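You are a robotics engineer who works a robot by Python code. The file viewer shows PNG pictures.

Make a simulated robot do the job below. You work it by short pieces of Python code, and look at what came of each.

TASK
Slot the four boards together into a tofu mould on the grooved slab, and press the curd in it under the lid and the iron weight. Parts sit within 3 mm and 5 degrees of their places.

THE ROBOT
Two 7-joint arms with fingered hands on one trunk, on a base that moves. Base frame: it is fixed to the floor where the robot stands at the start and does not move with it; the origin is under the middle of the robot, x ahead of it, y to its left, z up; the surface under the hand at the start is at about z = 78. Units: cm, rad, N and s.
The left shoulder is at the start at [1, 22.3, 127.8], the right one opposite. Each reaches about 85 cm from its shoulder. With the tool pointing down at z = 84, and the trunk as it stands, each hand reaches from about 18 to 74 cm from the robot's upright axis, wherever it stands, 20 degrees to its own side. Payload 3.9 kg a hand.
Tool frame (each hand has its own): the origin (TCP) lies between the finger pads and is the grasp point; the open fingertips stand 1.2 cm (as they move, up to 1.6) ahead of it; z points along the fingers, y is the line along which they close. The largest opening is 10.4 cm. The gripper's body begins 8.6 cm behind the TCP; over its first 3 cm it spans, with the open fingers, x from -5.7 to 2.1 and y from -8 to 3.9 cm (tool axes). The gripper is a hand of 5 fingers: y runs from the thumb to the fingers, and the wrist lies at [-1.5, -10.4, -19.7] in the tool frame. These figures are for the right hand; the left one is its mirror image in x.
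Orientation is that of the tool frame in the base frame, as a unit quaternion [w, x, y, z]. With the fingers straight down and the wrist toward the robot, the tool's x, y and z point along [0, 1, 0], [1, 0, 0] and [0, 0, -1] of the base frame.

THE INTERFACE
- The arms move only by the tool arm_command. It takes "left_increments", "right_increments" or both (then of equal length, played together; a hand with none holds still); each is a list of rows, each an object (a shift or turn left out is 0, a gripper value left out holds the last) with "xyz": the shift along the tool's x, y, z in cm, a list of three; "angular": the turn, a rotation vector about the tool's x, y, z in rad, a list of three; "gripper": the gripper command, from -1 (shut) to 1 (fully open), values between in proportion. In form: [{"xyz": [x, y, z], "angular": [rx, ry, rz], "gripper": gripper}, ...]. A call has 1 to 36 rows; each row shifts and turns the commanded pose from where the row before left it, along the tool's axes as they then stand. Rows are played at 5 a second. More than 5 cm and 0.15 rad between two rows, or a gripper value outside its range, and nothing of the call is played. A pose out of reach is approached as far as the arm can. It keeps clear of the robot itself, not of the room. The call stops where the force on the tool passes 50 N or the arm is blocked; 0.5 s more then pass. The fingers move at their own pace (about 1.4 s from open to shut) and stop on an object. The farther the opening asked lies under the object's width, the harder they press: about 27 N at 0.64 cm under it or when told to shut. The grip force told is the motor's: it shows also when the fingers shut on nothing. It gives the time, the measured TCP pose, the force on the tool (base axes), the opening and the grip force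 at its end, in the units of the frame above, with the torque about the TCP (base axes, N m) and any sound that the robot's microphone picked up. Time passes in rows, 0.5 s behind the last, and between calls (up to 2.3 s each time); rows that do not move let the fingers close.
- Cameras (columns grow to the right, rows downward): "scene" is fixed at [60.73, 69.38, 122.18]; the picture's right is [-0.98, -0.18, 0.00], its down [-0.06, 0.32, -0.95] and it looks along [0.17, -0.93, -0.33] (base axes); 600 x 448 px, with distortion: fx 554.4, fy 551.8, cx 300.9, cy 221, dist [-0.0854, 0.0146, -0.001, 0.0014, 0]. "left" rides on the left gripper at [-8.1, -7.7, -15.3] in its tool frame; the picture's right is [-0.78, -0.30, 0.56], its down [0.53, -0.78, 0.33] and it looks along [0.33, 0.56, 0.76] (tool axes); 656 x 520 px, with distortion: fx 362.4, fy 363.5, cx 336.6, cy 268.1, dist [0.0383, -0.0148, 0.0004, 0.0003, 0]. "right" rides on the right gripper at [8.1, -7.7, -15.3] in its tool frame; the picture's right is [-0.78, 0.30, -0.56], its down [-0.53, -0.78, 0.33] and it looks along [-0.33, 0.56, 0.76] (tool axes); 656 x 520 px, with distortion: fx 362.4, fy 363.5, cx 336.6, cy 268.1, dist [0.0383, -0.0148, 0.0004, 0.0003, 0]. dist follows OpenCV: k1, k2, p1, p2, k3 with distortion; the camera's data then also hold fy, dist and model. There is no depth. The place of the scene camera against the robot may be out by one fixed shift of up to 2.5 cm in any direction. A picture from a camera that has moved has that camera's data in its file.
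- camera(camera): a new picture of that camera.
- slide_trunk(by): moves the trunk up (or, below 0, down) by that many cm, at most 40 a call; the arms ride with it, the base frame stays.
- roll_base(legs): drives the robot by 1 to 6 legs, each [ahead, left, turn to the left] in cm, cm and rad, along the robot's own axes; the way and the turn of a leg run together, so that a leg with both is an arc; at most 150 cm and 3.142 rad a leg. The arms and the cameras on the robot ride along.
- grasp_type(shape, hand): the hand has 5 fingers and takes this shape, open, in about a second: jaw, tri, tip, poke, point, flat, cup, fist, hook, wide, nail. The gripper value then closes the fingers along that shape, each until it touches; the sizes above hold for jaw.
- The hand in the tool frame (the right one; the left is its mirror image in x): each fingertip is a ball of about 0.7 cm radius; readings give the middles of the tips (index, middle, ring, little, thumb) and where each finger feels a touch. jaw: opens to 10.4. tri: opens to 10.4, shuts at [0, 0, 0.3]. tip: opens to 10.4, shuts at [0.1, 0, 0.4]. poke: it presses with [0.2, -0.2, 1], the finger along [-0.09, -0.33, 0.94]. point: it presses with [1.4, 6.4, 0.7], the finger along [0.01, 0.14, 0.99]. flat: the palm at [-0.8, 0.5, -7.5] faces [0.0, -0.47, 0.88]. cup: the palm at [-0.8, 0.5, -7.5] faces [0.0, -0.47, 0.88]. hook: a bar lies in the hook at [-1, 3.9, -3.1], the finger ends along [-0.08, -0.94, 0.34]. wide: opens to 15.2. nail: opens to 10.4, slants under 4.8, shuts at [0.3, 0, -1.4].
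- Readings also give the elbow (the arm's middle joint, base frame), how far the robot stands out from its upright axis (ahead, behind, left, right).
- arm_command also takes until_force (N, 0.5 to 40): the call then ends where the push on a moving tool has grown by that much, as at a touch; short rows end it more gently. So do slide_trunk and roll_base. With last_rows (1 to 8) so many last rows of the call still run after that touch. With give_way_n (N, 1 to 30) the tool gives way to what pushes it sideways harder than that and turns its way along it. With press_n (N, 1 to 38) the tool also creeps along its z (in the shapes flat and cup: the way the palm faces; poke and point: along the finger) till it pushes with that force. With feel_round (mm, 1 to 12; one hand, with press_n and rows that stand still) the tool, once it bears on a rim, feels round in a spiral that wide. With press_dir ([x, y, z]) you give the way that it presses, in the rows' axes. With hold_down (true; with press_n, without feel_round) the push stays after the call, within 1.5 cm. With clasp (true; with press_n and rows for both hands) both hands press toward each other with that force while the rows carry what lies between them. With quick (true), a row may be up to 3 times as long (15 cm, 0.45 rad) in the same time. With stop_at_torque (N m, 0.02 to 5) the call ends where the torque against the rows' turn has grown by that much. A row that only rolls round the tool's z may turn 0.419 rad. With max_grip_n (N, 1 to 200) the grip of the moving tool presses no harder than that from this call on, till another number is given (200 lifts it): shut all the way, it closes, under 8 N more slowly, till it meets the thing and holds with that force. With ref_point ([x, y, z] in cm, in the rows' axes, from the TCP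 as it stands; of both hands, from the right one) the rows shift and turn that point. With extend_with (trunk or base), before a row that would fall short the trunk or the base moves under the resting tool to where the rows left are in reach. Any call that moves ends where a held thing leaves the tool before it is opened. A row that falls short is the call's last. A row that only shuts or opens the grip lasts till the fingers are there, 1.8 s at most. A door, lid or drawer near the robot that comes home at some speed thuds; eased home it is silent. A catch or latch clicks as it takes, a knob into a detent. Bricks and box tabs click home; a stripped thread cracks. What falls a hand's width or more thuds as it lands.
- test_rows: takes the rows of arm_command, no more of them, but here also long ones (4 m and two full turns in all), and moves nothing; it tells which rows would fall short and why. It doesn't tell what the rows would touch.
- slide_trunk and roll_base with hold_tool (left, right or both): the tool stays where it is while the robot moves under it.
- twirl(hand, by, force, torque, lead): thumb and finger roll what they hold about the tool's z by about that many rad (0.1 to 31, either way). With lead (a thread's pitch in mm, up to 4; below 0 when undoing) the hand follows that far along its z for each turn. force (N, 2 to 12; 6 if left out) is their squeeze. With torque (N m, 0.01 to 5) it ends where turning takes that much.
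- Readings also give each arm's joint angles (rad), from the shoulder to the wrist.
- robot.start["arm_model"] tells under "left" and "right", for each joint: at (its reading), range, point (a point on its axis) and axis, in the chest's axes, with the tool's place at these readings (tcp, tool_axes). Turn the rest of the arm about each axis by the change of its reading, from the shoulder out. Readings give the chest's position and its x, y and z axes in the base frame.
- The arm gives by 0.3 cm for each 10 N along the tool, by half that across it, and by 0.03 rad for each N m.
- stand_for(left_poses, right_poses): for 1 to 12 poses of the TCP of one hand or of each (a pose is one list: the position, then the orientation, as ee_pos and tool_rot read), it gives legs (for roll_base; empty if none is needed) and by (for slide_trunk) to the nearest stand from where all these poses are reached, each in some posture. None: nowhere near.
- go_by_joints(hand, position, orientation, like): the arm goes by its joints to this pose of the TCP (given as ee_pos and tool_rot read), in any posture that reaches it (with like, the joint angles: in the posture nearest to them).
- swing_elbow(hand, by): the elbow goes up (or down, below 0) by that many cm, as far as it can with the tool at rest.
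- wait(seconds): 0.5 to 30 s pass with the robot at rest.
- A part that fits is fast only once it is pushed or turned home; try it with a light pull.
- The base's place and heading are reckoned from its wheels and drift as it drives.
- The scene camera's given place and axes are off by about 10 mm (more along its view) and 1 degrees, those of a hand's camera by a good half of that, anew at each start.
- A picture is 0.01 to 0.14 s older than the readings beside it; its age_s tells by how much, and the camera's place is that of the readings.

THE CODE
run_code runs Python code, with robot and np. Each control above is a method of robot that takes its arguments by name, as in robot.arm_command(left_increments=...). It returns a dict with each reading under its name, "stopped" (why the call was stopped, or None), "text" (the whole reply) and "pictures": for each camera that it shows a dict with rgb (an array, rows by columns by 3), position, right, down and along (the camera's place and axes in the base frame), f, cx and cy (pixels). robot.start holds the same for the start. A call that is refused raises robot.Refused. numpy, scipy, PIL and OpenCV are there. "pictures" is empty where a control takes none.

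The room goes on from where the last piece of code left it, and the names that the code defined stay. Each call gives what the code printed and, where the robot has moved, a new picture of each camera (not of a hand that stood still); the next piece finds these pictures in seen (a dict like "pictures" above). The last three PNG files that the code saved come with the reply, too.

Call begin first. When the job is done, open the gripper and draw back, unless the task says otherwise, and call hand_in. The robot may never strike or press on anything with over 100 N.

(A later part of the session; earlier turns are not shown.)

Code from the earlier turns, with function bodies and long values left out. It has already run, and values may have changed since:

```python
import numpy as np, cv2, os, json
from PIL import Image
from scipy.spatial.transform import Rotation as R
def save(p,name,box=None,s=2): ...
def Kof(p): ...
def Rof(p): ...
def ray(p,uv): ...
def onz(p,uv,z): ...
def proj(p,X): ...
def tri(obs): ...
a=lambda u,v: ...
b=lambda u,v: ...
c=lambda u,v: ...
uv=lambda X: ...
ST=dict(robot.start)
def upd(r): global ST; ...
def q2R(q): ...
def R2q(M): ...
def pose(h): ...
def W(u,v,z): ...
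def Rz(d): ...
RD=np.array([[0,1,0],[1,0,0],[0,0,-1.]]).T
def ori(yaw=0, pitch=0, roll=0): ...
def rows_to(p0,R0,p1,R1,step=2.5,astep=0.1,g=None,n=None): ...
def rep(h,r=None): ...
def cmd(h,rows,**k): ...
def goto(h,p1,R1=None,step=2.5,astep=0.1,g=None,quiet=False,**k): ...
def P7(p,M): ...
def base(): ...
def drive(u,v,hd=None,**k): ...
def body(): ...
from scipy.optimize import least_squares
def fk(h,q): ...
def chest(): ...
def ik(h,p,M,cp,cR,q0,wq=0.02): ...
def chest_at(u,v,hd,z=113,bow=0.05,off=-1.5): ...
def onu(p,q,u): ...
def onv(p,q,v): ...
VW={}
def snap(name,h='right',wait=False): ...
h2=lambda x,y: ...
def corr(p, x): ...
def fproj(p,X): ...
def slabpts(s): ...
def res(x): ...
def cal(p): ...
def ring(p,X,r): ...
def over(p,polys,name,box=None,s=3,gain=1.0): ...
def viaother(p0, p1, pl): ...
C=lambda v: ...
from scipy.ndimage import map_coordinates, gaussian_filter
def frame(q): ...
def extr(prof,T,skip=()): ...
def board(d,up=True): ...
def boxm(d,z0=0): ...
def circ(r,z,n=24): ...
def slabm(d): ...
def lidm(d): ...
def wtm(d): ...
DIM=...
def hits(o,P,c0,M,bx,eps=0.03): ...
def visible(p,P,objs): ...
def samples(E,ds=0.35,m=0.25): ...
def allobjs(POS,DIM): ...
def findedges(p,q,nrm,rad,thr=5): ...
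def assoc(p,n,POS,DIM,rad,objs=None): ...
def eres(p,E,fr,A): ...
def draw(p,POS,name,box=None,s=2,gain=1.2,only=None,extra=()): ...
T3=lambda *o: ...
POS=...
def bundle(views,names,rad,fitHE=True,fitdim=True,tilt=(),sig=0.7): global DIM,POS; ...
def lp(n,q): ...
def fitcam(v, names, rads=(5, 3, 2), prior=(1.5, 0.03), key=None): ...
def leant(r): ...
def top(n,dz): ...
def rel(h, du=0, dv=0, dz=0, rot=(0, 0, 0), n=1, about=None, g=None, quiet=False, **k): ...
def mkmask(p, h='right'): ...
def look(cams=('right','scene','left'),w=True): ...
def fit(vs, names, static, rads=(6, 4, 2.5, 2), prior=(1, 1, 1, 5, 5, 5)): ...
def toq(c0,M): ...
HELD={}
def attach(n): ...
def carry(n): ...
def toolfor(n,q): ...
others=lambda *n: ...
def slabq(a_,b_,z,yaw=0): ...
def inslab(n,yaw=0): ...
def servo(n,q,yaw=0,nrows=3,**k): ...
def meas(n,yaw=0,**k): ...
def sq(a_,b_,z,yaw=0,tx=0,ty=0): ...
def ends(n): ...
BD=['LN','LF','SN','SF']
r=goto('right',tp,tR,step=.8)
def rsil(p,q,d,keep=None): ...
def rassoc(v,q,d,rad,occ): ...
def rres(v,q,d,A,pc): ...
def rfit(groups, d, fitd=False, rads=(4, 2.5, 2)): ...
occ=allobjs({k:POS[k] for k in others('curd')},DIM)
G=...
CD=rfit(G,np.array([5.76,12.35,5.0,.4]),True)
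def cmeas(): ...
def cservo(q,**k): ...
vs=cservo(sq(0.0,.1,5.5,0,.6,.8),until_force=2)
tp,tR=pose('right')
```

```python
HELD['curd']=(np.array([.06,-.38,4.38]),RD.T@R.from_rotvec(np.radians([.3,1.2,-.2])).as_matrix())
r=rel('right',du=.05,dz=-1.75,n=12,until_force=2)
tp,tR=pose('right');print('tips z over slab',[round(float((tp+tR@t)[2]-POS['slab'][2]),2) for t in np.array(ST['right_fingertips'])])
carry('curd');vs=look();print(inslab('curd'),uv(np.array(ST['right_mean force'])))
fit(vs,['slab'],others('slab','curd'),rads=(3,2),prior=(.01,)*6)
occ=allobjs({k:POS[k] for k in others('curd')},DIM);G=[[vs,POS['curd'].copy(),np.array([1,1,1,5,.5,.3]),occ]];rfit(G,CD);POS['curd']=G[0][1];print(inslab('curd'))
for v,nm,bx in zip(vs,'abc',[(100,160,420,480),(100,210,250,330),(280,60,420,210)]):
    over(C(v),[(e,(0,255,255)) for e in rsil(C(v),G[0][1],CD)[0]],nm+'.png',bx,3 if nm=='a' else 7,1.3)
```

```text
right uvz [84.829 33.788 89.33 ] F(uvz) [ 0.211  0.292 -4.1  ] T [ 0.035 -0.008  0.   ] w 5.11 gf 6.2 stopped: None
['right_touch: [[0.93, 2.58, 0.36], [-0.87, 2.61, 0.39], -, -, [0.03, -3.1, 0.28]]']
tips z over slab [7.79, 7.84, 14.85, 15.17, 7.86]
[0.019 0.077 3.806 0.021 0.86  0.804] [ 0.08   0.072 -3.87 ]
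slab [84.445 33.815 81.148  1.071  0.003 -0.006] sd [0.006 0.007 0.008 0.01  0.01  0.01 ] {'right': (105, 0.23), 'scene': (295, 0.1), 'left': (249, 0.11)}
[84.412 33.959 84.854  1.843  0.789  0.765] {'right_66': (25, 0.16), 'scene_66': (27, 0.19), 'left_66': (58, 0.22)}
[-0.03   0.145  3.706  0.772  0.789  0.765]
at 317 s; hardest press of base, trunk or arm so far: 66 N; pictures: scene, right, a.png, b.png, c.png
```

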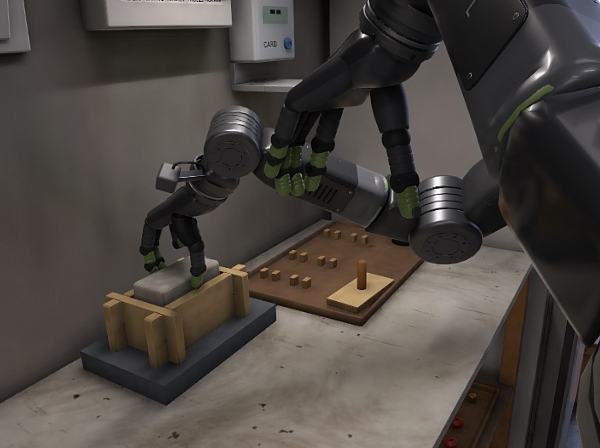

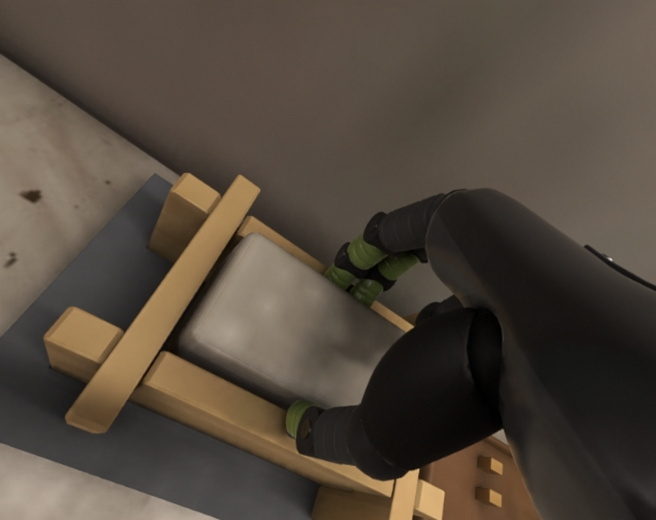

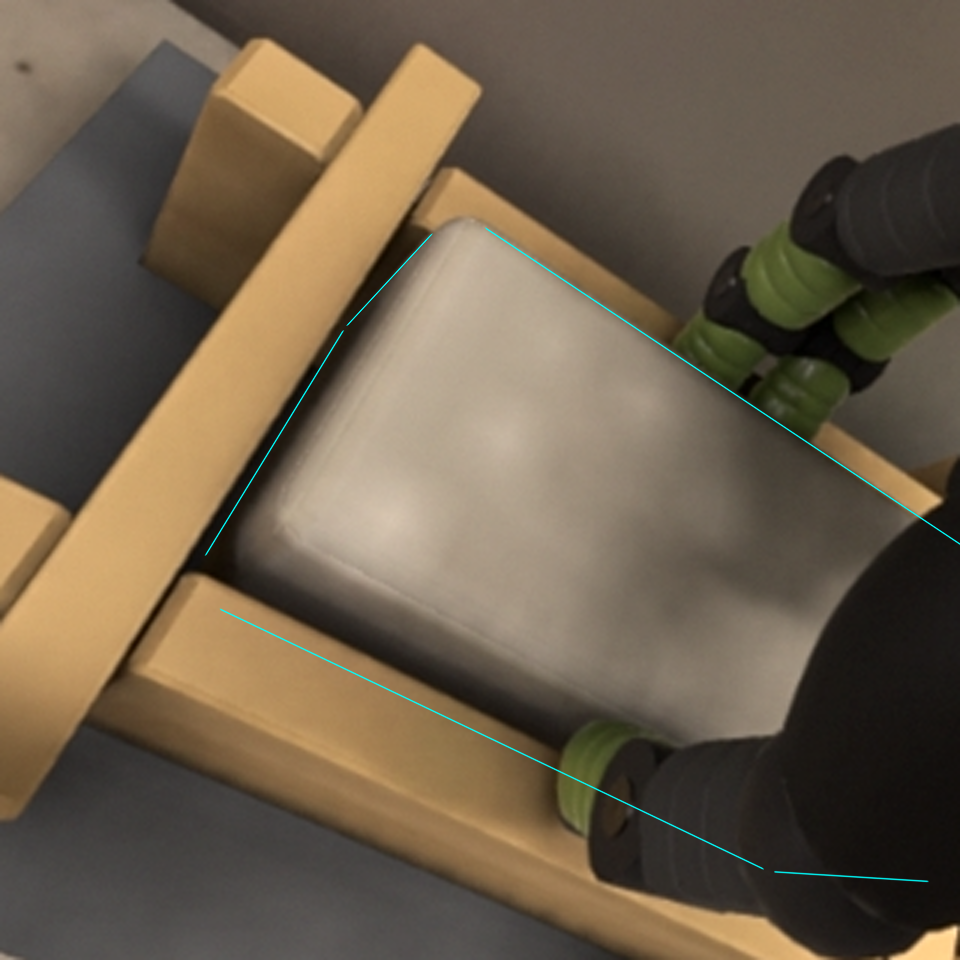

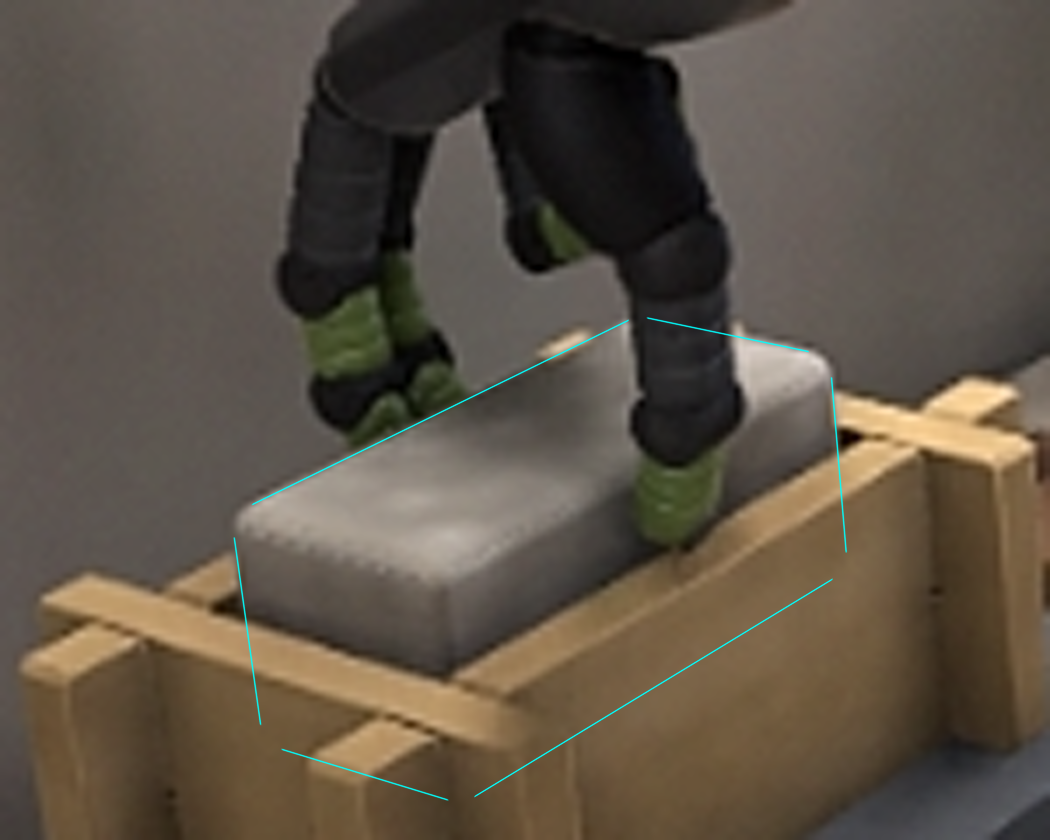

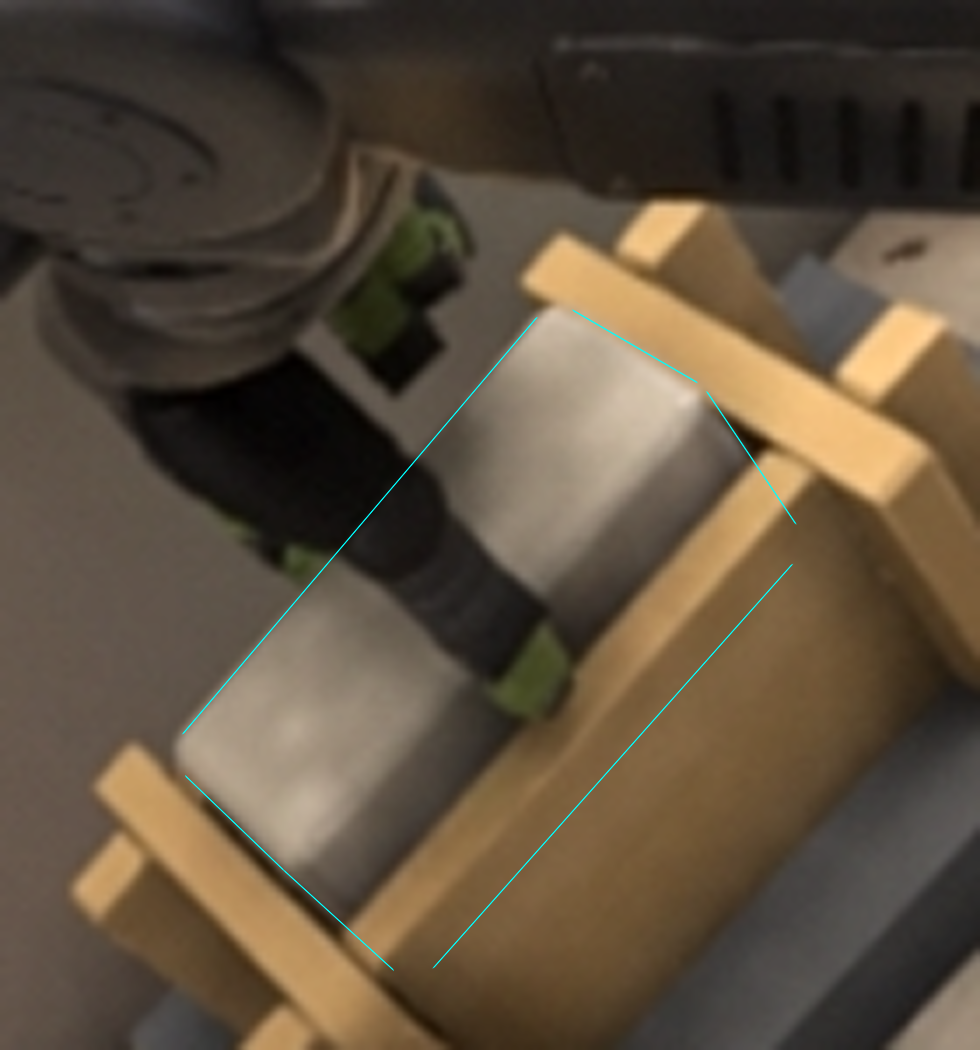

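```python
r=rel('right',dz=-.08,dv=-.04,n=1)
for gN in(4,3,2.4,2,1.6,1.3,1):
    r=cmd('right',[{'gripper':-1}]*3,max_grip_n=gN)
    print(gN,ST['right_grip_force'],ST['right_grip_width'],ST['right_force'],r['stopped'],leant(r))
    if r['stopped'] or ST['right_force'][2]>-1.5: break
r=cmd('right',[{'gripper':.45}]*3);rep('right');print(leant(r))
```

```text
right uvz [84.791 33.805 89.22 ] F(uvz) [-0.352 -0.772 -4.2  ] T [ 0.007 -0.019  0.   ] w 5.11 gf 5.9 stopped: None
['right_touch: [[0.96, 2.55, 0.43], [-0.9, 2.58, 0.41], -, -, [0.05, -3.12, 0.3]]']
4 4.1 5.22 [0.3, -0.1, -4.0] None ['right_touch: [[0.86, 2.65, 0.34], [-1.01, 2.72, 0.61], -, -, [0.03, -3.07, 0.32]]']
3 3.0 5.27 [-0.2, 0.6, -3.7] None ['right_touch: [[0.97, 2.64, 0.43], [-0.89, 2.69, 0.38], -, -, [0.0, -3.22, 0.41]]']
2.4 2.5 5.32 [-0.2, -0.5, -4.0] None ['right_touch: [[0.83, 2.59, 0.32], [-0.86, 2.57, 0.44], -, -, [0.07, -3.17, 0.35]]']
2 1.8 5.39 [-0.8, 0.5, -4.0] None ['right_touch: [[0.8, 2.54, 0.34], [-0.87, 2.47, 0.43], -, -, [0.13, -3.32, 0.41]]']
1.6 1.3 5.47 [1.5, 0.1, -3.8] None ['right_touch: [[0.95, 2.61, 0.46], [-0.81, 2.59, 0.4], -, -, [0.02, -3.3, 0.45]]']
1.3 0.0 4.0 [0.3, 0.3, 0.1] stopped in row 3 (right hand): the held thing left the tool; the commanded pose is now the measured one []
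right uvz [84.841 33.728 89.47 ] F(uvz) [-0.526  0.551 -0.5  ] T [-0.021  0.056  0.01 ] w 7.8 gf 0.1 stopped: None
[]
at 325 s; hardest press of base, trunk or arm so far: 66 N; pictures: scene, right
```

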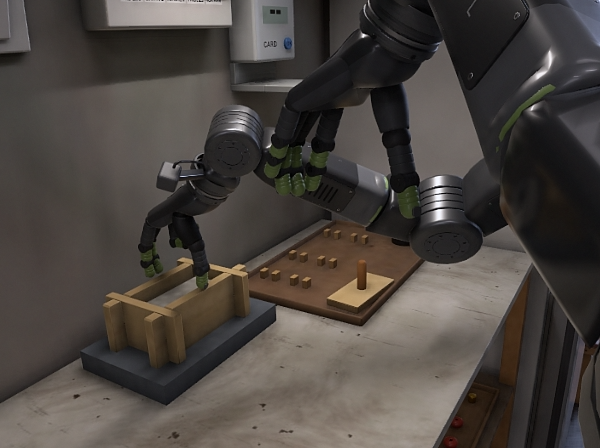

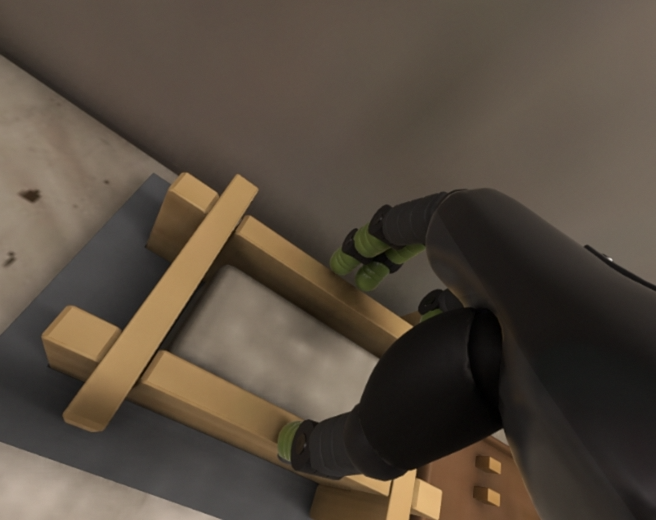

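```python
r=rel('right',dz=5,n=5,g=-.2)
r=goto('right',W(83,25.8,95),ori(0),step=1.5);va=look(('right',))
r=goto('right',W(85,24,97),ori(-30,-5),step=1.5,astep=.08);body();print(ST['right_joint angles']);vb=look()
POS['curd']=sq(0,.1,.1)
vs=va+vb;fit(vs,BD,['slab','lid','wt'],rads=(3,2),prior=(.1,.1,.1,.3,.1,.1))
for n in BD:print(n,inslab(n,90*(n[0]=='S')))
draw(C(va[0]),POS,'a.png',(0,150,380,520),3,only=BD+['slab']);draw(C(vb[0]),POS,'b.png',(0,150,380,520),3,only=BD+['slab'])
```

```text
right uvz [84.787 33.815 94.44 ] F(uvz) [ 0.164 -0.152  0.1  ] T [ 0.026 -0.012  0.   ] w 4.14 gf 0.1 stopped: None
right uvz [83.061 25.781 95.01 ] F(uvz) [-0.316 -0.011 -0.2  ] T [-0.006 -0.013 -0.03 ] w 4.13 gf 0.0 stopped: None
  err [ 0.061 -0.019  0.01 ] ang [-0.123 -0.225  0.137]
right uvz [84.926 24.077 97.02 ] F(uvz) [ 0.315 -0.843 -0.3  ] T [-0.002 -0.022  0.   ] w 4.13 gf 0.1 stopped: None
  err [-0.074  0.077  0.02 ] ang [ 0.163 -0.145 -0.209]
elbows L [ 26.104  68.329 112.28 ] R [ 54.973  13.817 100.89 ] chest [  9.849  31.824 117.61 ] [ 0.941  0.335 -0.041] trunk [-29.0, 10.2] out [54.5, 37.3, 28.0, 61.4]
[0.819, 0.695, -0.028, 1.424, 0.103, -1.908, 0.874]
LN [80.566 33.844 80.481  0.994  0.014  0.052] sd [0.009 0.016 0.014 0.049 0.076 0.068] {'right': (84, 0.22), 'scene': (132, 0.13), 'left': (146, 0.18)}
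LF [88.405 33.965 80.476  1.099  0.046 -0.066] sd [0.014 0.014 0.016 0.064 0.075 0.089] {'right': (88, 0.13), 'scene': (127, 0.13), 'left': (137, 0.22)}
SN [84.323 41.118 81.242 91.216  0.09  -0.078] sd [0.023 0.015 0.017 0.088 0.089 0.089] {'right': (54, 0.33), 'scene': (141, 0.22), 'left': (148, 0.17)}
SF [84.61  26.725 81.211 91.348 -0.292  0.119] sd [0.011 0.015 0.019 0.069 0.086 0.089] {'right': (109, 0.28), 'scene': (119, 0.15), 'left': (124, 0.15)}
LN [-3.878  0.102 -0.667 -0.078  0.014  0.052]
LF [ 3.962  0.076 -0.673  0.027  0.046 -0.066]
SN [ 0.014  7.305  0.094  0.144  0.09  -0.078]
SF [ 0.032 -7.091  0.063  0.277 -0.292  0.119]
at 330 s; hardest press of base, trunk or arm so far: 66 N; pictures: scene, right, a.png, b.png
```

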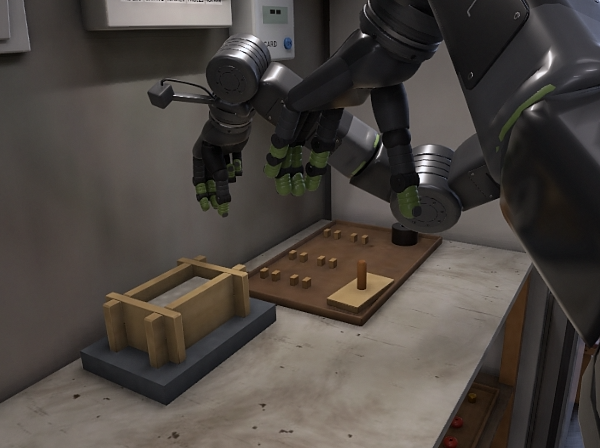

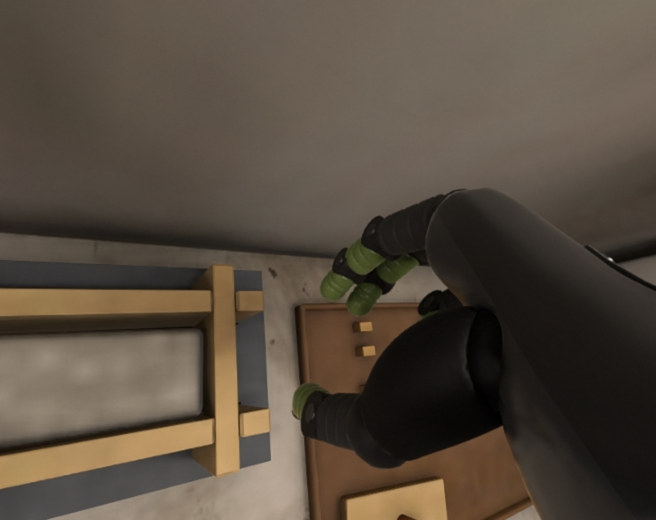

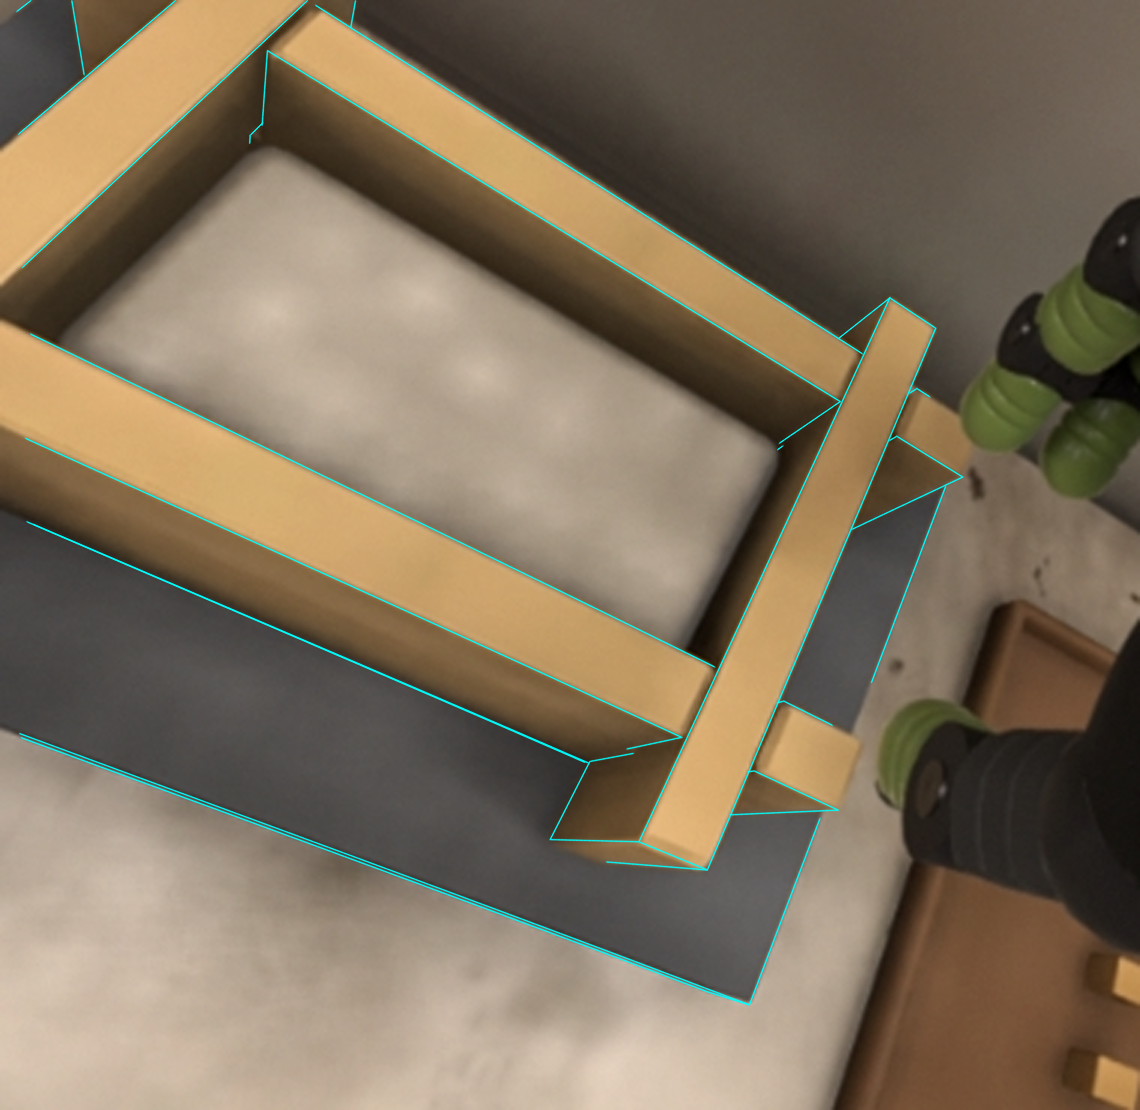

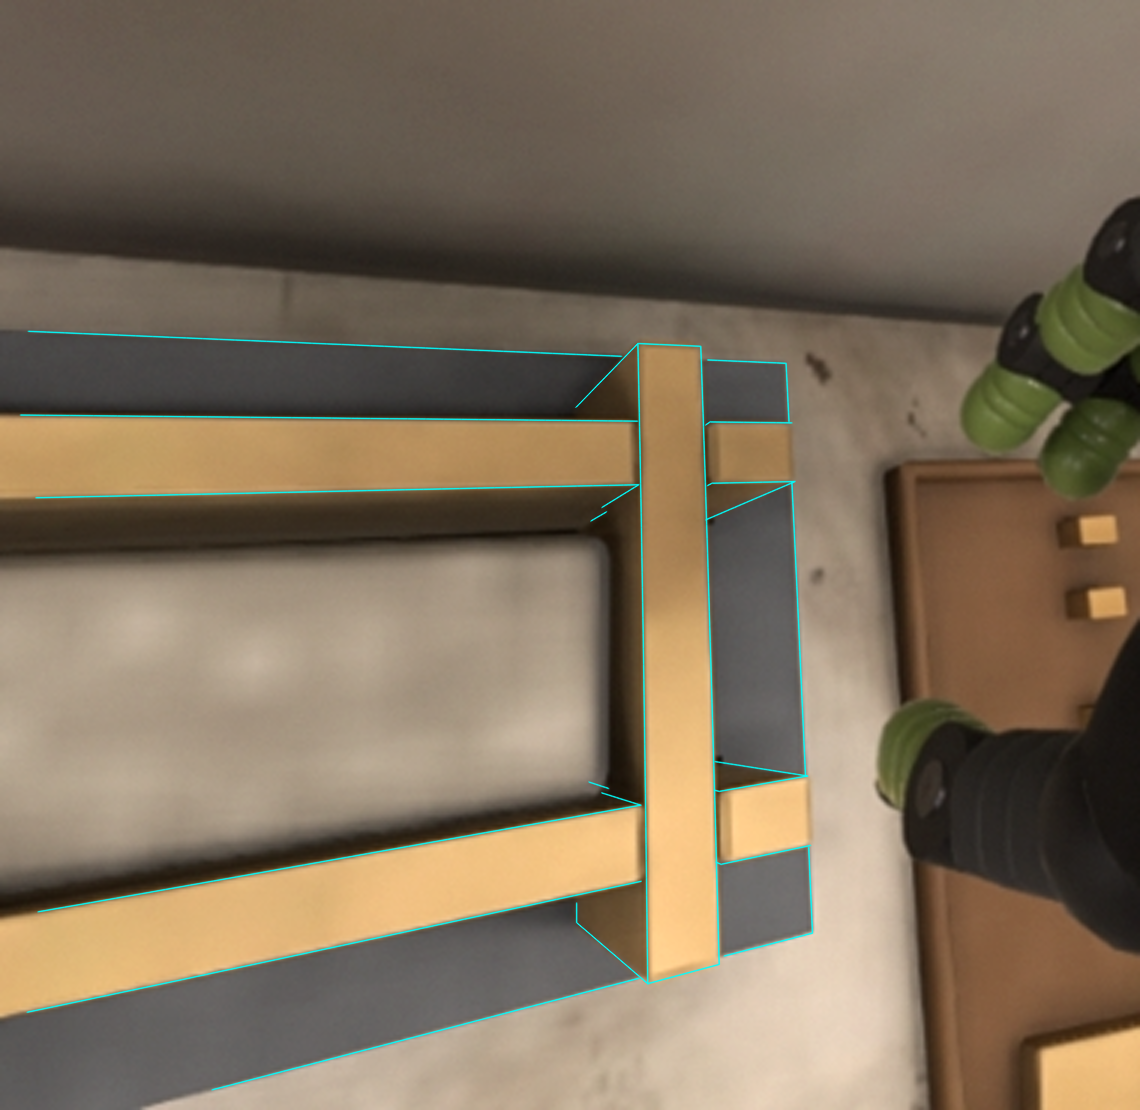

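```python
occ=allobjs({k:POS[k] for k in others('curd')},DIM);G=[[va+vb,sq(0,.1,.05),np.array([1,1,.1,5,.3,.3]),occ]];rfit(G,CD,rads=(5,3,2));POS['curd']=G[0][1];print(inslab('curd'))
for v,nm in zip([va[0],vb[0]],'ab'):
    over(C(v),[(e,(0,255,255)) for e in rsil(C(v),G[0][1],CD)[0]],nm+'.png',(0,150,300,470),3,1.5)
```

```text
[84.249 33.801 81.184  1.057  0.239 -0.114] {'right_67': (61, 0.37), 'right_68': (69, 0.18), 'scene_68': (39, 0.17), 'left_68': (52, 0.15)}
[-0.196 -0.01   0.036 -0.014  0.239 -0.114]
at 330 s; hardest press of base, trunk or arm so far: 66 N; pictures: a.png, b.png
```

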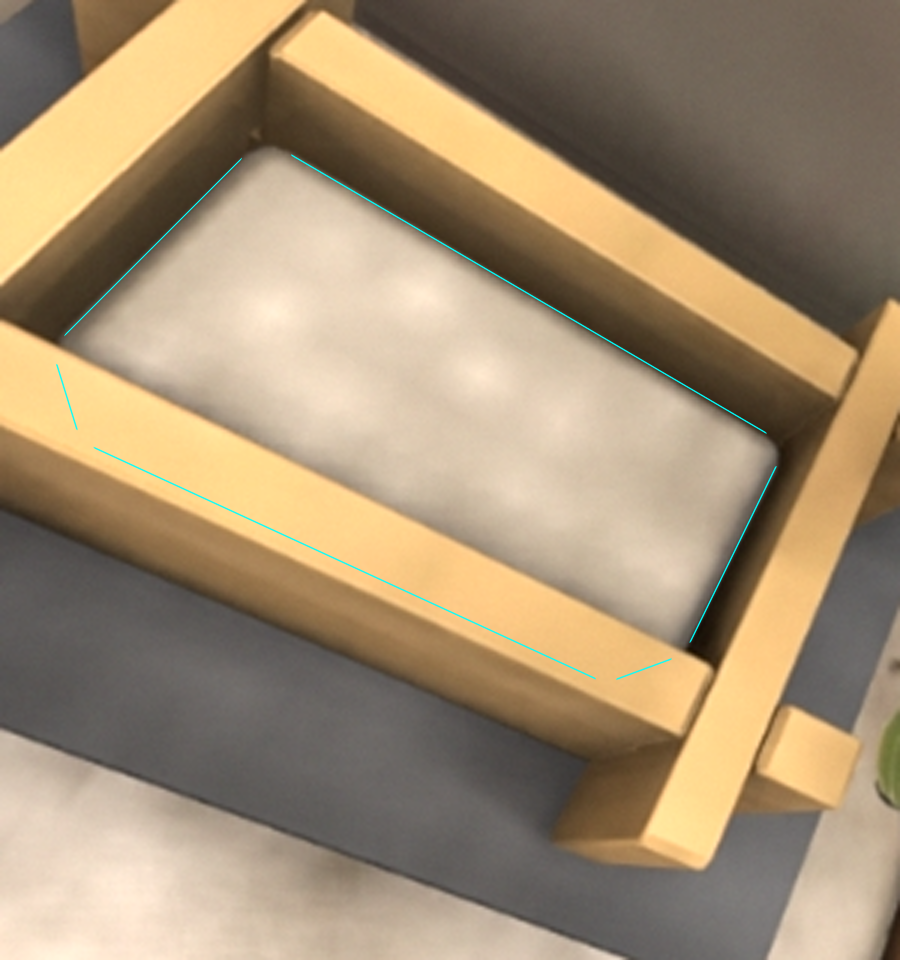

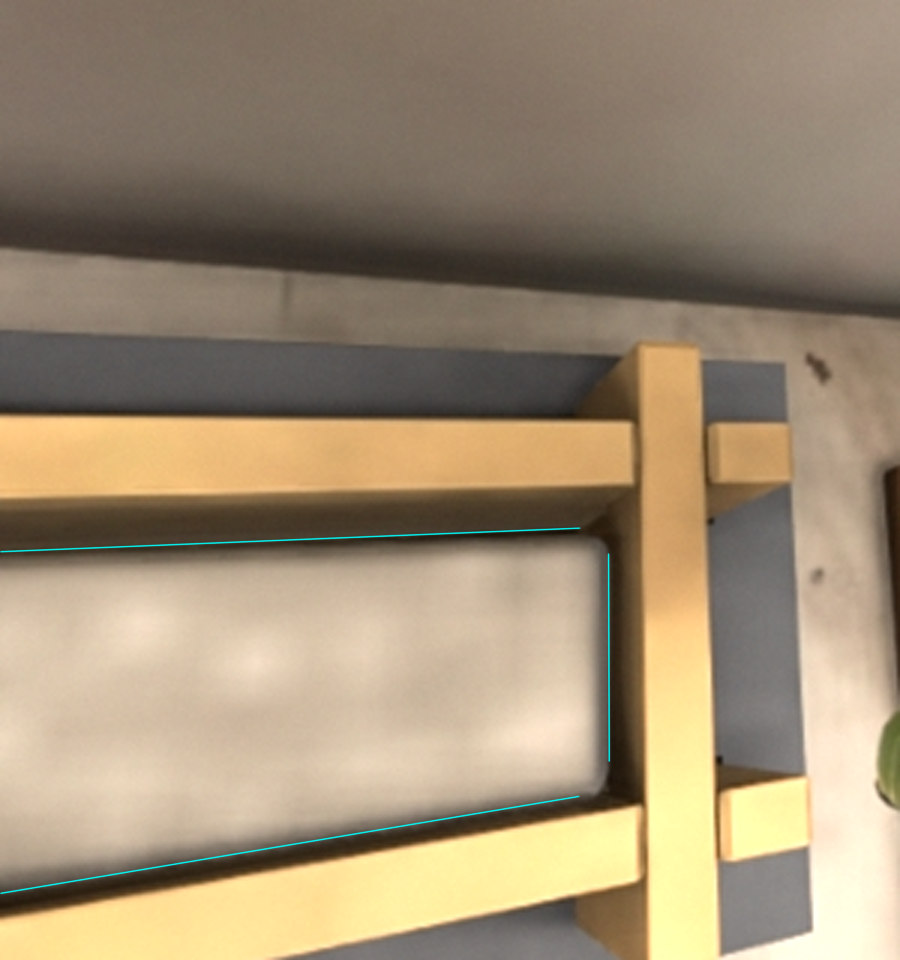

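```python
def rect(v,q,z,A=3.6,B=7,s=20):
    c0,M=frame(q);a_,b_=np.meshgrid(np.arange(-A,A,1/s),np.arange(-B,B,1/s),indexing='ij')
    P=np.c_[a_.ravel(),b_.ravel(),np.full(a_.size,z)]@M.T+c0;u_=fproj(C(v),P);g=VW[v]['rgb'].astype(float).mean(2)
    return map_coordinates(g,[u_[:,1],u_[:,0]],order=1).reshape(a_.shape)
q0=np.array([71.05,-7.185,78.833,0.036,0,0]);qc=sq(0,0,.04)
ims=[rect('r9',q0,CD[2]),rect('r10',q0,CD[2]),rect(va[0],qc,CD[2]),rect(vb[0],qc,CD[2])]
hp=[(gaussian_filter(np.log(i+5),2)-gaussian_filter(np.log(i+5),10)).astype(np.float32) for i in ims]
def shift(h0,h1,box=(45,105,60,185),m=10):
    t=h0[box[0]:box[1],box[2]:box[3]];w=h1[box[0]-m:box[1]+m,box[2]-m:box[3]+m];c_=cv2.matchTemplate(w,t,cv2.TM_CCOEFF_NORMED);i,j=np.unravel_index(c_.argmax(),c_.shape);return (i-m)/20,(j-m)/20,round(float(c_.max()),2)
for k in(0,1):print([shift(hp[k],h) for h in hp])
Image.fromarray(cv2.resize(np.clip(np.vstack([np.hstack([i*1.3,128+h*2500]) for i,h in zip(ims,hp)]),0,255).astype(np.uint8),None,fx=2,fy=2)).save('a.png')
```

```text
[(np.float64(0.0), np.float64(0.0), 1.0), (np.float64(0.0), np.float64(0.0), 0.99), (np.float64(-0.25), np.float64(0.0), 0.9), (np.float64(-0.3), np.float64(-0.05), 0.83)]
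[(np.float64(0.0), np.float64(0.0), 0.99), (np.float64(0.0), np.float64(0.0), 1.0), (np.float64(-0.25), np.float64(0.0), 0.91), (np.float64(-0.3), np.float64(-0.05), 0.83)]
at 330 s; hardest press of base, trunk or arm so far: 66 N; pictures: a.png
```

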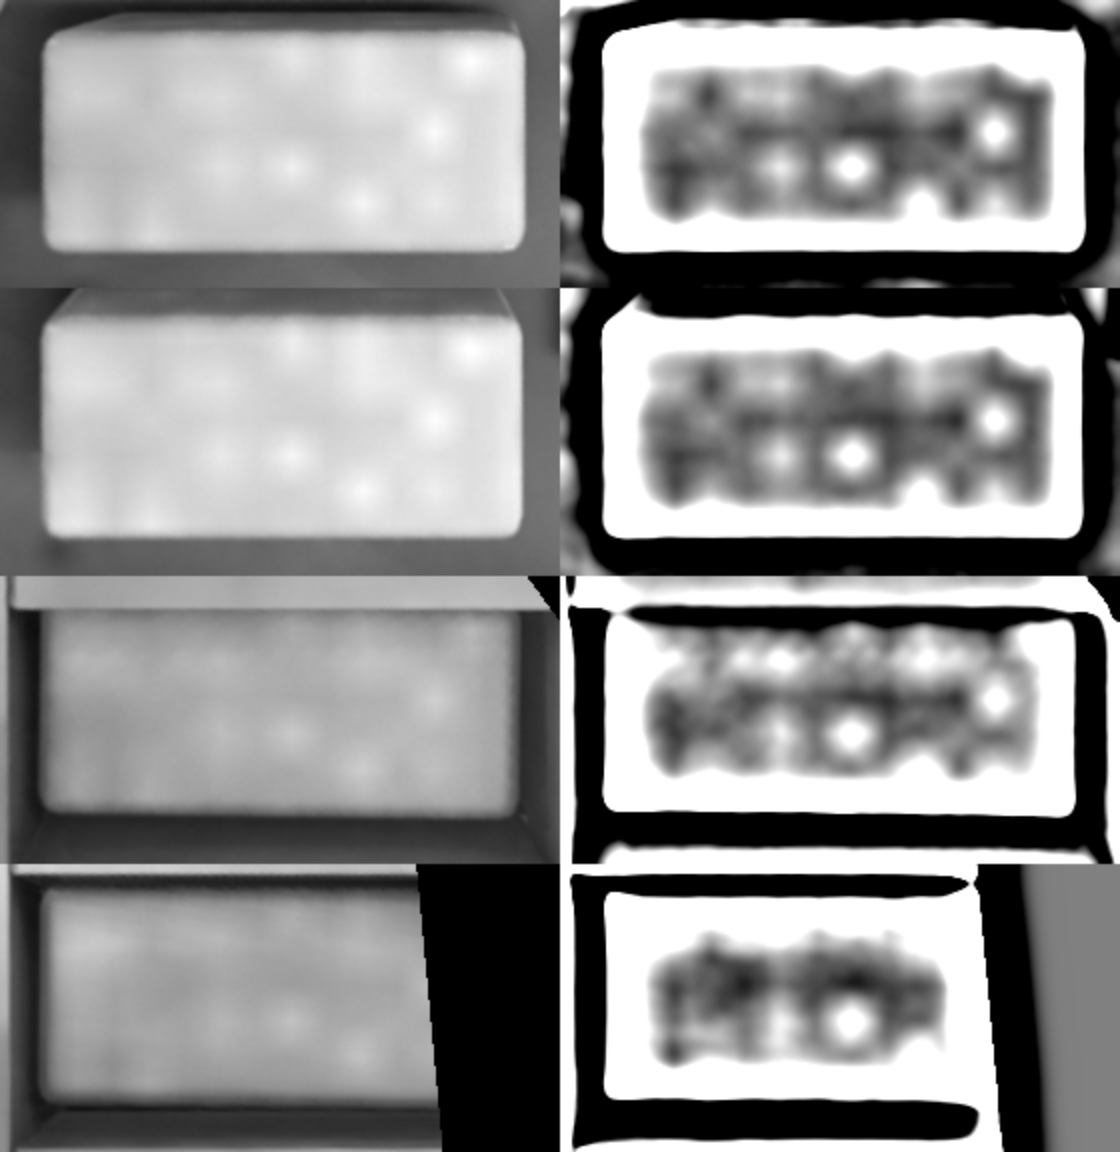

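```python
POS['curd']=sq(-.27,-.02,.04)
cs,Ms=frame(POS['slab']);SW=lambda a_,b_,z:cs+Ms@np.array([a_,b_,z])
r=goto('right',W(82,32,94),ori(30),step=1.5,astep=.1,g=-.45,max_grip_n=10)
r=goto('right',SW(-1.1,0,10),ori(91.1),step=1.2,astep=.1);body();print(ST['right_fingertips'])
r=goto('right',SW(-1.1,0,7.0),ori(91.1),step=.4,until_force=2);print(leant(r))
vs=look()
def cpos(vs):
    q=POS['curd'].copy();fit(vs,['slab'],others('slab','curd'),rads=(3,2),prior=(.001,)*6)
    G=[[vs,q,np.array([1,1,.1,5,.3,.3]),occ]];rfit(G,CD,rads=(4,2));POS['curd']=G[0][1];print('curd',inslab('curd'))
cpos(vs)
```

```text
right uvz [82.028 31.801 94.04 ] F(uvz) [ 0.598  0.971 -0.7  ] T [ 0.014 -0.037  0.03 ] w 2.78 gf 0.1 stopped: None
  err [ 0.028 -0.199  0.04 ] ang [-0.013  0.161 -0.094]
right uvz [83.268 33.823 91.2  ] F(uvz) [-0.375 -0.14   0.   ] T [-0.007  0.019 -0.01 ] w 2.78 gf 0.0 stopped: None
  err [-0.076  0.03   0.052] ang [-0.074  0.245 -0.052]
elbows L [ 26.104  68.329 112.28 ] R [ 56.869  14.398 104.04 ] chest [  9.873  31.844 117.63 ] [ 0.941  0.335 -0.041] trunk [-29.0, 10.2] out [62.2, 37.2, 28.0, 61.0]
[[0.87, 2.08, 0.42], [-0.97, 2.1, 0.3], [-2.54, -0.77, -5.47], [-3.69, -0.77, -6.21], [0.0, -2.3, 0.26]]
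right uvz [83.486 34.097 88.19 ] F(uvz) [ 0.655 -0.609 -0.1  ] T [ 0.016 -0.015  0.   ] w 2.78 gf 0.0 stopped: None
  err [0.141 0.303 0.042] ang [ 0.187 -0.264  0.061]
[]
slab [84.445 33.815 81.148  1.071  0.003 -0.006] sd [0.001 0.001 0.001 0.001 0.001 0.001] {'right': (176, 0.21), 'scene': (306, 0.09), 'left': (257, 0.09)}
[84.175 33.694 81.243  0.908  0.372  0.015] {'right_69': (39, 0.31), 'scene_69': (13, 0.15), 'left_69': (27, 0.36)}
curd [-0.273 -0.115  0.094 -0.164  0.372  0.015]
at 338 s; hardest press of base, trunk or arm so far: 66 N; pictures: scene, right
```

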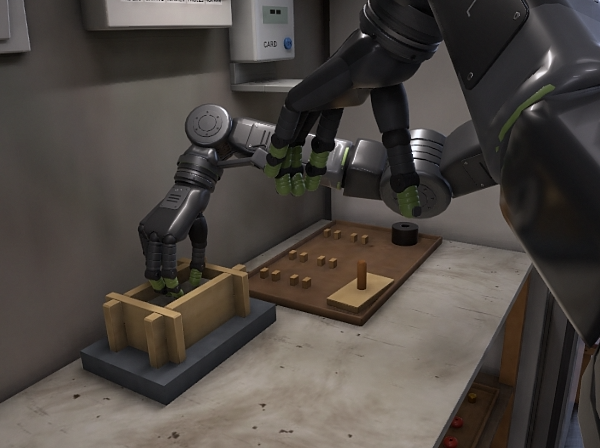

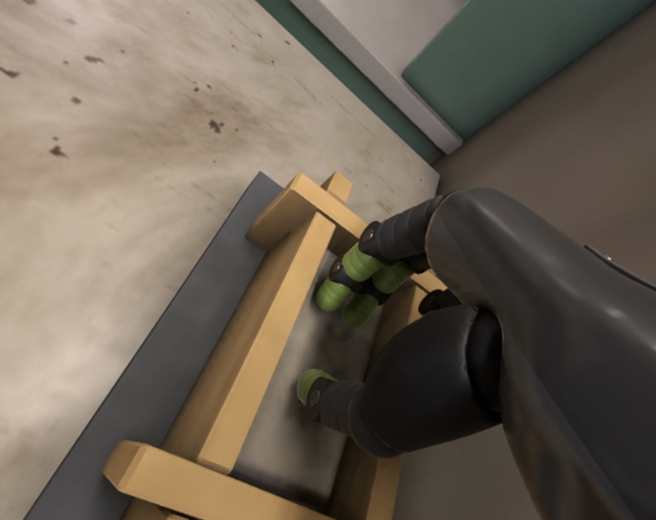

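```python
r=rel('right',du=-.2,dv=-.2,n=2)
r=rel('right',dz=-1.2,n=12,until_force=2.5)
if r['stopped']:
    r=cmd('right',[{}]*5,press_n=4);rep('right');print(leant(r),ST['right_fingertips'])
    for i in range(2):
        r=rel('right',du=.2,n=4,press_n=4);print(ST['right_fingertips'])
        vs=look();print(uv(np.array(ST['right_mean force'])));cpos(vs)
```

```text
right uvz [83.364 33.624 88.15 ] F(uvz) [0.293 0.643 0.2  ] T [-0.016  0.015  0.01 ] w 2.78 gf 0.2 stopped: None
right uvz [83.243 33.718 87.68 ] F(uvz) [-0.433 -0.269  0.7  ] T [-0.013  0.006  0.03 ] w 2.96 gf 0.1 stopped: stopped in row 8 (right hand): the force on the tool changed by as much as was asked; the commanded pose now lies on the row's line, as far along as the tool got
right uvz [83.325 33.812 87.63 ] F(uvz) [-0.28   0.749  5.5  ] T [-0.114 -0.01   0.03 ] w 2.82 gf 0.0 stopped: None
['right_touch: [-, -, -, -, [0.38, -2.59, 1.18]]'] [[0.87, 2.08, 0.42], [-0.97, 2.1, 0.3], [-2.54, -0.77, -5.47], [-3.69, -0.77, -6.21], [-0.04, -2.25, 0.27]]
right uvz [83.432 33.756 87.7  ] F(uvz) [-0.854  0.001  3.9  ] T [0.025 0.02  0.01 ] w 3.05 gf 7.6 stopped: None
['right_touch: [[1.28, 2.21, 1.14], [-1.21, 1.88, 1.19], -, -, [0.37, -2.57, 1.23]]']
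[[0.87, 2.08, 0.42], [-0.97, 2.1, 0.3], [-2.54, -0.77, -5.47], [-3.69, -0.77, -6.21], [0.01, -2.26, 0.22]]
[-0.273  0.389  2.83 ]
slab [84.445 33.815 81.148  1.071  0.003 -0.006] sd [0.001 0.001 0.001 0.001 0.001 0.001] {'right': (175, 0.3), 'scene': (305, 0.09), 'left': (253, 0.1)}
[84.186 33.871 81.217  0.609  0.568 -0.047] {'right_70': (28, 0.41), 'scene_70': (14, 0.4), 'left_70': (28, 0.21)}
curd [-0.258  0.061  0.069 -0.463  0.568 -0.047]
right uvz [83.751 33.758 87.63 ] F(uvz) [-1.205  0.938  4.   ] T [-0.068  0.039 -0.02 ] w 2.92 gf 0.0 stopped: None
['right_touch: [-, -, -, -, [0.38, -2.7, 1.17]]']
[[0.89, 2.04, 0.41], [-0.85, 2.13, 0.42], [-2.47, -0.63, -5.54], [-3.58, -0.81, -6.25], [0.05, -2.4, 0.31]]
[-1.133 -0.082  3.72 ]
slab [84.445 33.815 81.148  1.071  0.003 -0.006] sd [0.001 0.001 0.001 0.001 0.001 0.001] {'right': (176, 0.37), 'scene': (304, 0.1), 'left': (256, 0.1)}
[84.136 33.857 81.252  1.342  0.916 -0.158] {'right_71': (36, 0.37), 'scene_71': (12, 0.38), 'left_71': (28, 0.26)}
curd [-0.308  0.048  0.104  0.271  0.916 -0.158]
at 346 s; hardest press of base, trunk or arm so far: 66 N; pictures: scene, right
```

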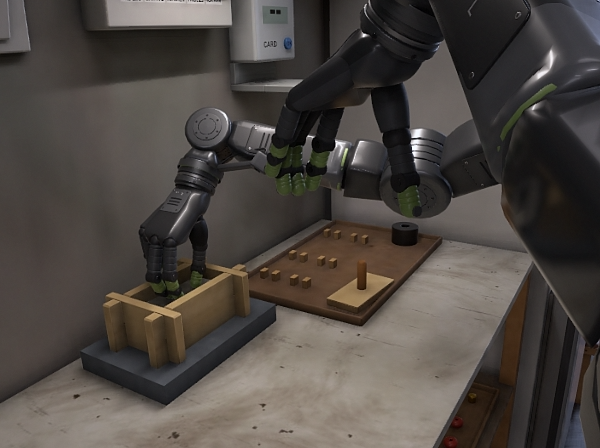

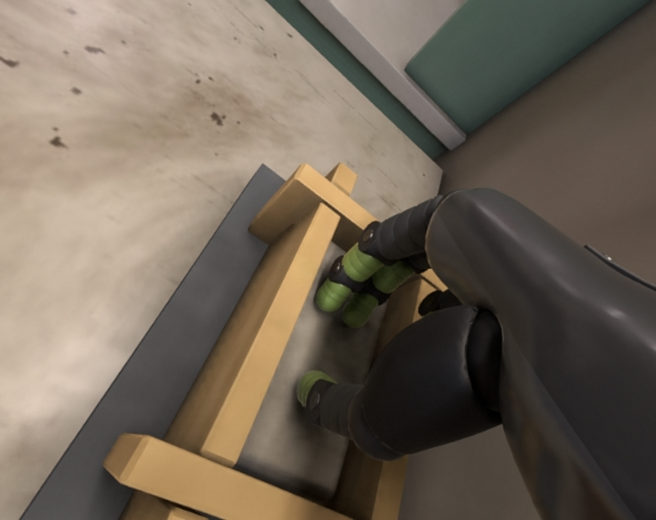

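```python
r=rel('right',dz=1.2,n=3)
r=goto('right',SW(-1.1,-1.9,7.6),ori(91.1,-7),step=.5,astep=.04,until_force=3);print(ST['right_joint angles'])
r=rel('right',dz=-1.6,n=16,until_force=2.5)
if r['stopped']:
    r=cmd('right',[{}]*5,press_n=4);rep('right');print(leant(r),ST['right_fingertips'])
    vs=look();print(uv(np.array(ST['right_mean force'])));cpos(vs)
    for i in range(2):
        r=rel('right',du=.2,n=4,press_n=4);print(ST['right_fingertips'])
        vs=look();print(uv(np.array(ST['right_mean force'])));cpos(vs)
```

```text
right uvz [83.647 33.666 88.56 ] F(uvz) [ 0.573 -0.96  -0.4  ] T [-0.009 -0.004  0.05 ] w 2.84 gf 0.1 stopped: None
right uvz [83.391 31.809 88.9  ] F(uvz) [0.118 1.112 0.1  ] T [-0.033  0.03   0.01 ] w 2.84 gf 0.0 stopped: None
  err [ 0.011 -0.085  0.152] ang [-0.078  0.097  0.018]
[0.956, 0.733, -0.204, 0.883, 1.1, -1.616, -1.14]
right uvz [83.456 32.036 87.9  ] F(uvz) [ 0.339 -0.621  1.5  ] T [-0.011  0.028  0.03 ] w 2.71 gf 0.0 stopped: stopped in row 13 (right hand): the force on the tool changed by as much as was asked; the commanded pose now lies on the row's line, as far along as the tool got
['right_touch: [[0.48, 2.23, 1.25], -, -, -, -]']
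right uvz [83.447 32.032 87.78 ] F(uvz) [-1.732  0.634  4.9  ] T [0.145 0.012 0.04 ] w 2.88 gf 0.0 stopped: None
['right_touch: [[0.84, 2.27, 1.2], [-1.39, 1.91, 1.18], -, -, -]'] [[0.89, 2.04, 0.41], [-0.99, 2.06, 0.45], [-2.47, -0.63, -5.54], [-3.58, -0.81, -6.25], [0.07, -2.23, 0.34]]
[-1.088  0.084  4.61 ]
slab [84.445 33.815 81.148  1.072  0.003 -0.007] sd [0.001 0.001 0.001 0.001 0.001 0.001] {'right': (206, 0.37), 'scene': (306, 0.1), 'left': (257, 0.09)}
[84.164 33.82  81.255  1.233  1.176 -0.129] {'right_72': (31, 0.33), 'scene_72': (16, 0.12), 'left_72': (28, 0.43)}
curd [-0.281  0.011  0.107  0.161  1.176 -0.129]
right uvz [83.548 31.931 87.86 ] F(uvz) [-2.317  0.201  4.8  ] T [0.077 0.05  0.02 ] w 2.73 gf 0.0 stopped: None
['right_touch: [[0.71, 2.34, 1.28], -, -, -, -]']
[[0.89, 2.04, 0.41], [-0.87, 2.19, 0.42], [-2.47, -0.63, -5.54], [-3.58, -0.81, -6.25], [0.07, -2.23, 0.34]]
[-1.924  0.348  4.46 ]
slab [84.445 33.814 81.148  1.072  0.003 -0.007] sd [0.001 0.001 0.001 0.001 0.001 0.001] {'right': (208, 0.34), 'scene': (306, 0.09), 'left': (256, 0.09)}
[84.156 33.828 81.247  1.328  1.401 -0.14 ] {'right_73': (34, 0.27), 'scene_73': (17, 0.13), 'left_73': (30, 0.42)}
curd [-0.288  0.019  0.099  0.256  1.401 -0.14 ]
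right uvz [83.746 31.973 87.81 ] F(uvz) [-1.5   -1.415  5.4  ] T [0.121 0.077 0.04 ] w 2.86 gf 0.1 stopped: None
['right_touch: [[0.77, 2.3, 1.24], [-1.34, 1.88, 1.26], -, -, -]']
[[0.89, 2.04, 0.41], [-0.87, 2.15, 0.42], [-2.47, -0.63, -5.54], [-3.58, -0.81, -6.25], [0.07, -2.23, 0.34]]
[-2.068 -0.037  5.36 ]
slab [84.445 33.814 81.148  1.072  0.003 -0.007] sd [0.001 0.001 0.001 0.001 0.001 0.001] {'right': (208, 0.3), 'scene': (305, 0.09), 'left': (256, 0.09)}
[84.149 33.829 81.243  1.301  1.631 -0.096] {'right_74': (35, 0.27), 'scene_74': (15, 0.15), 'left_74': (29, 0.34)}
curd [-0.295  0.02   0.094  0.23   1.631 -0.096]
at 356 s; hardest press of base, trunk or arm so far: 66 N; pictures: scene, right
```

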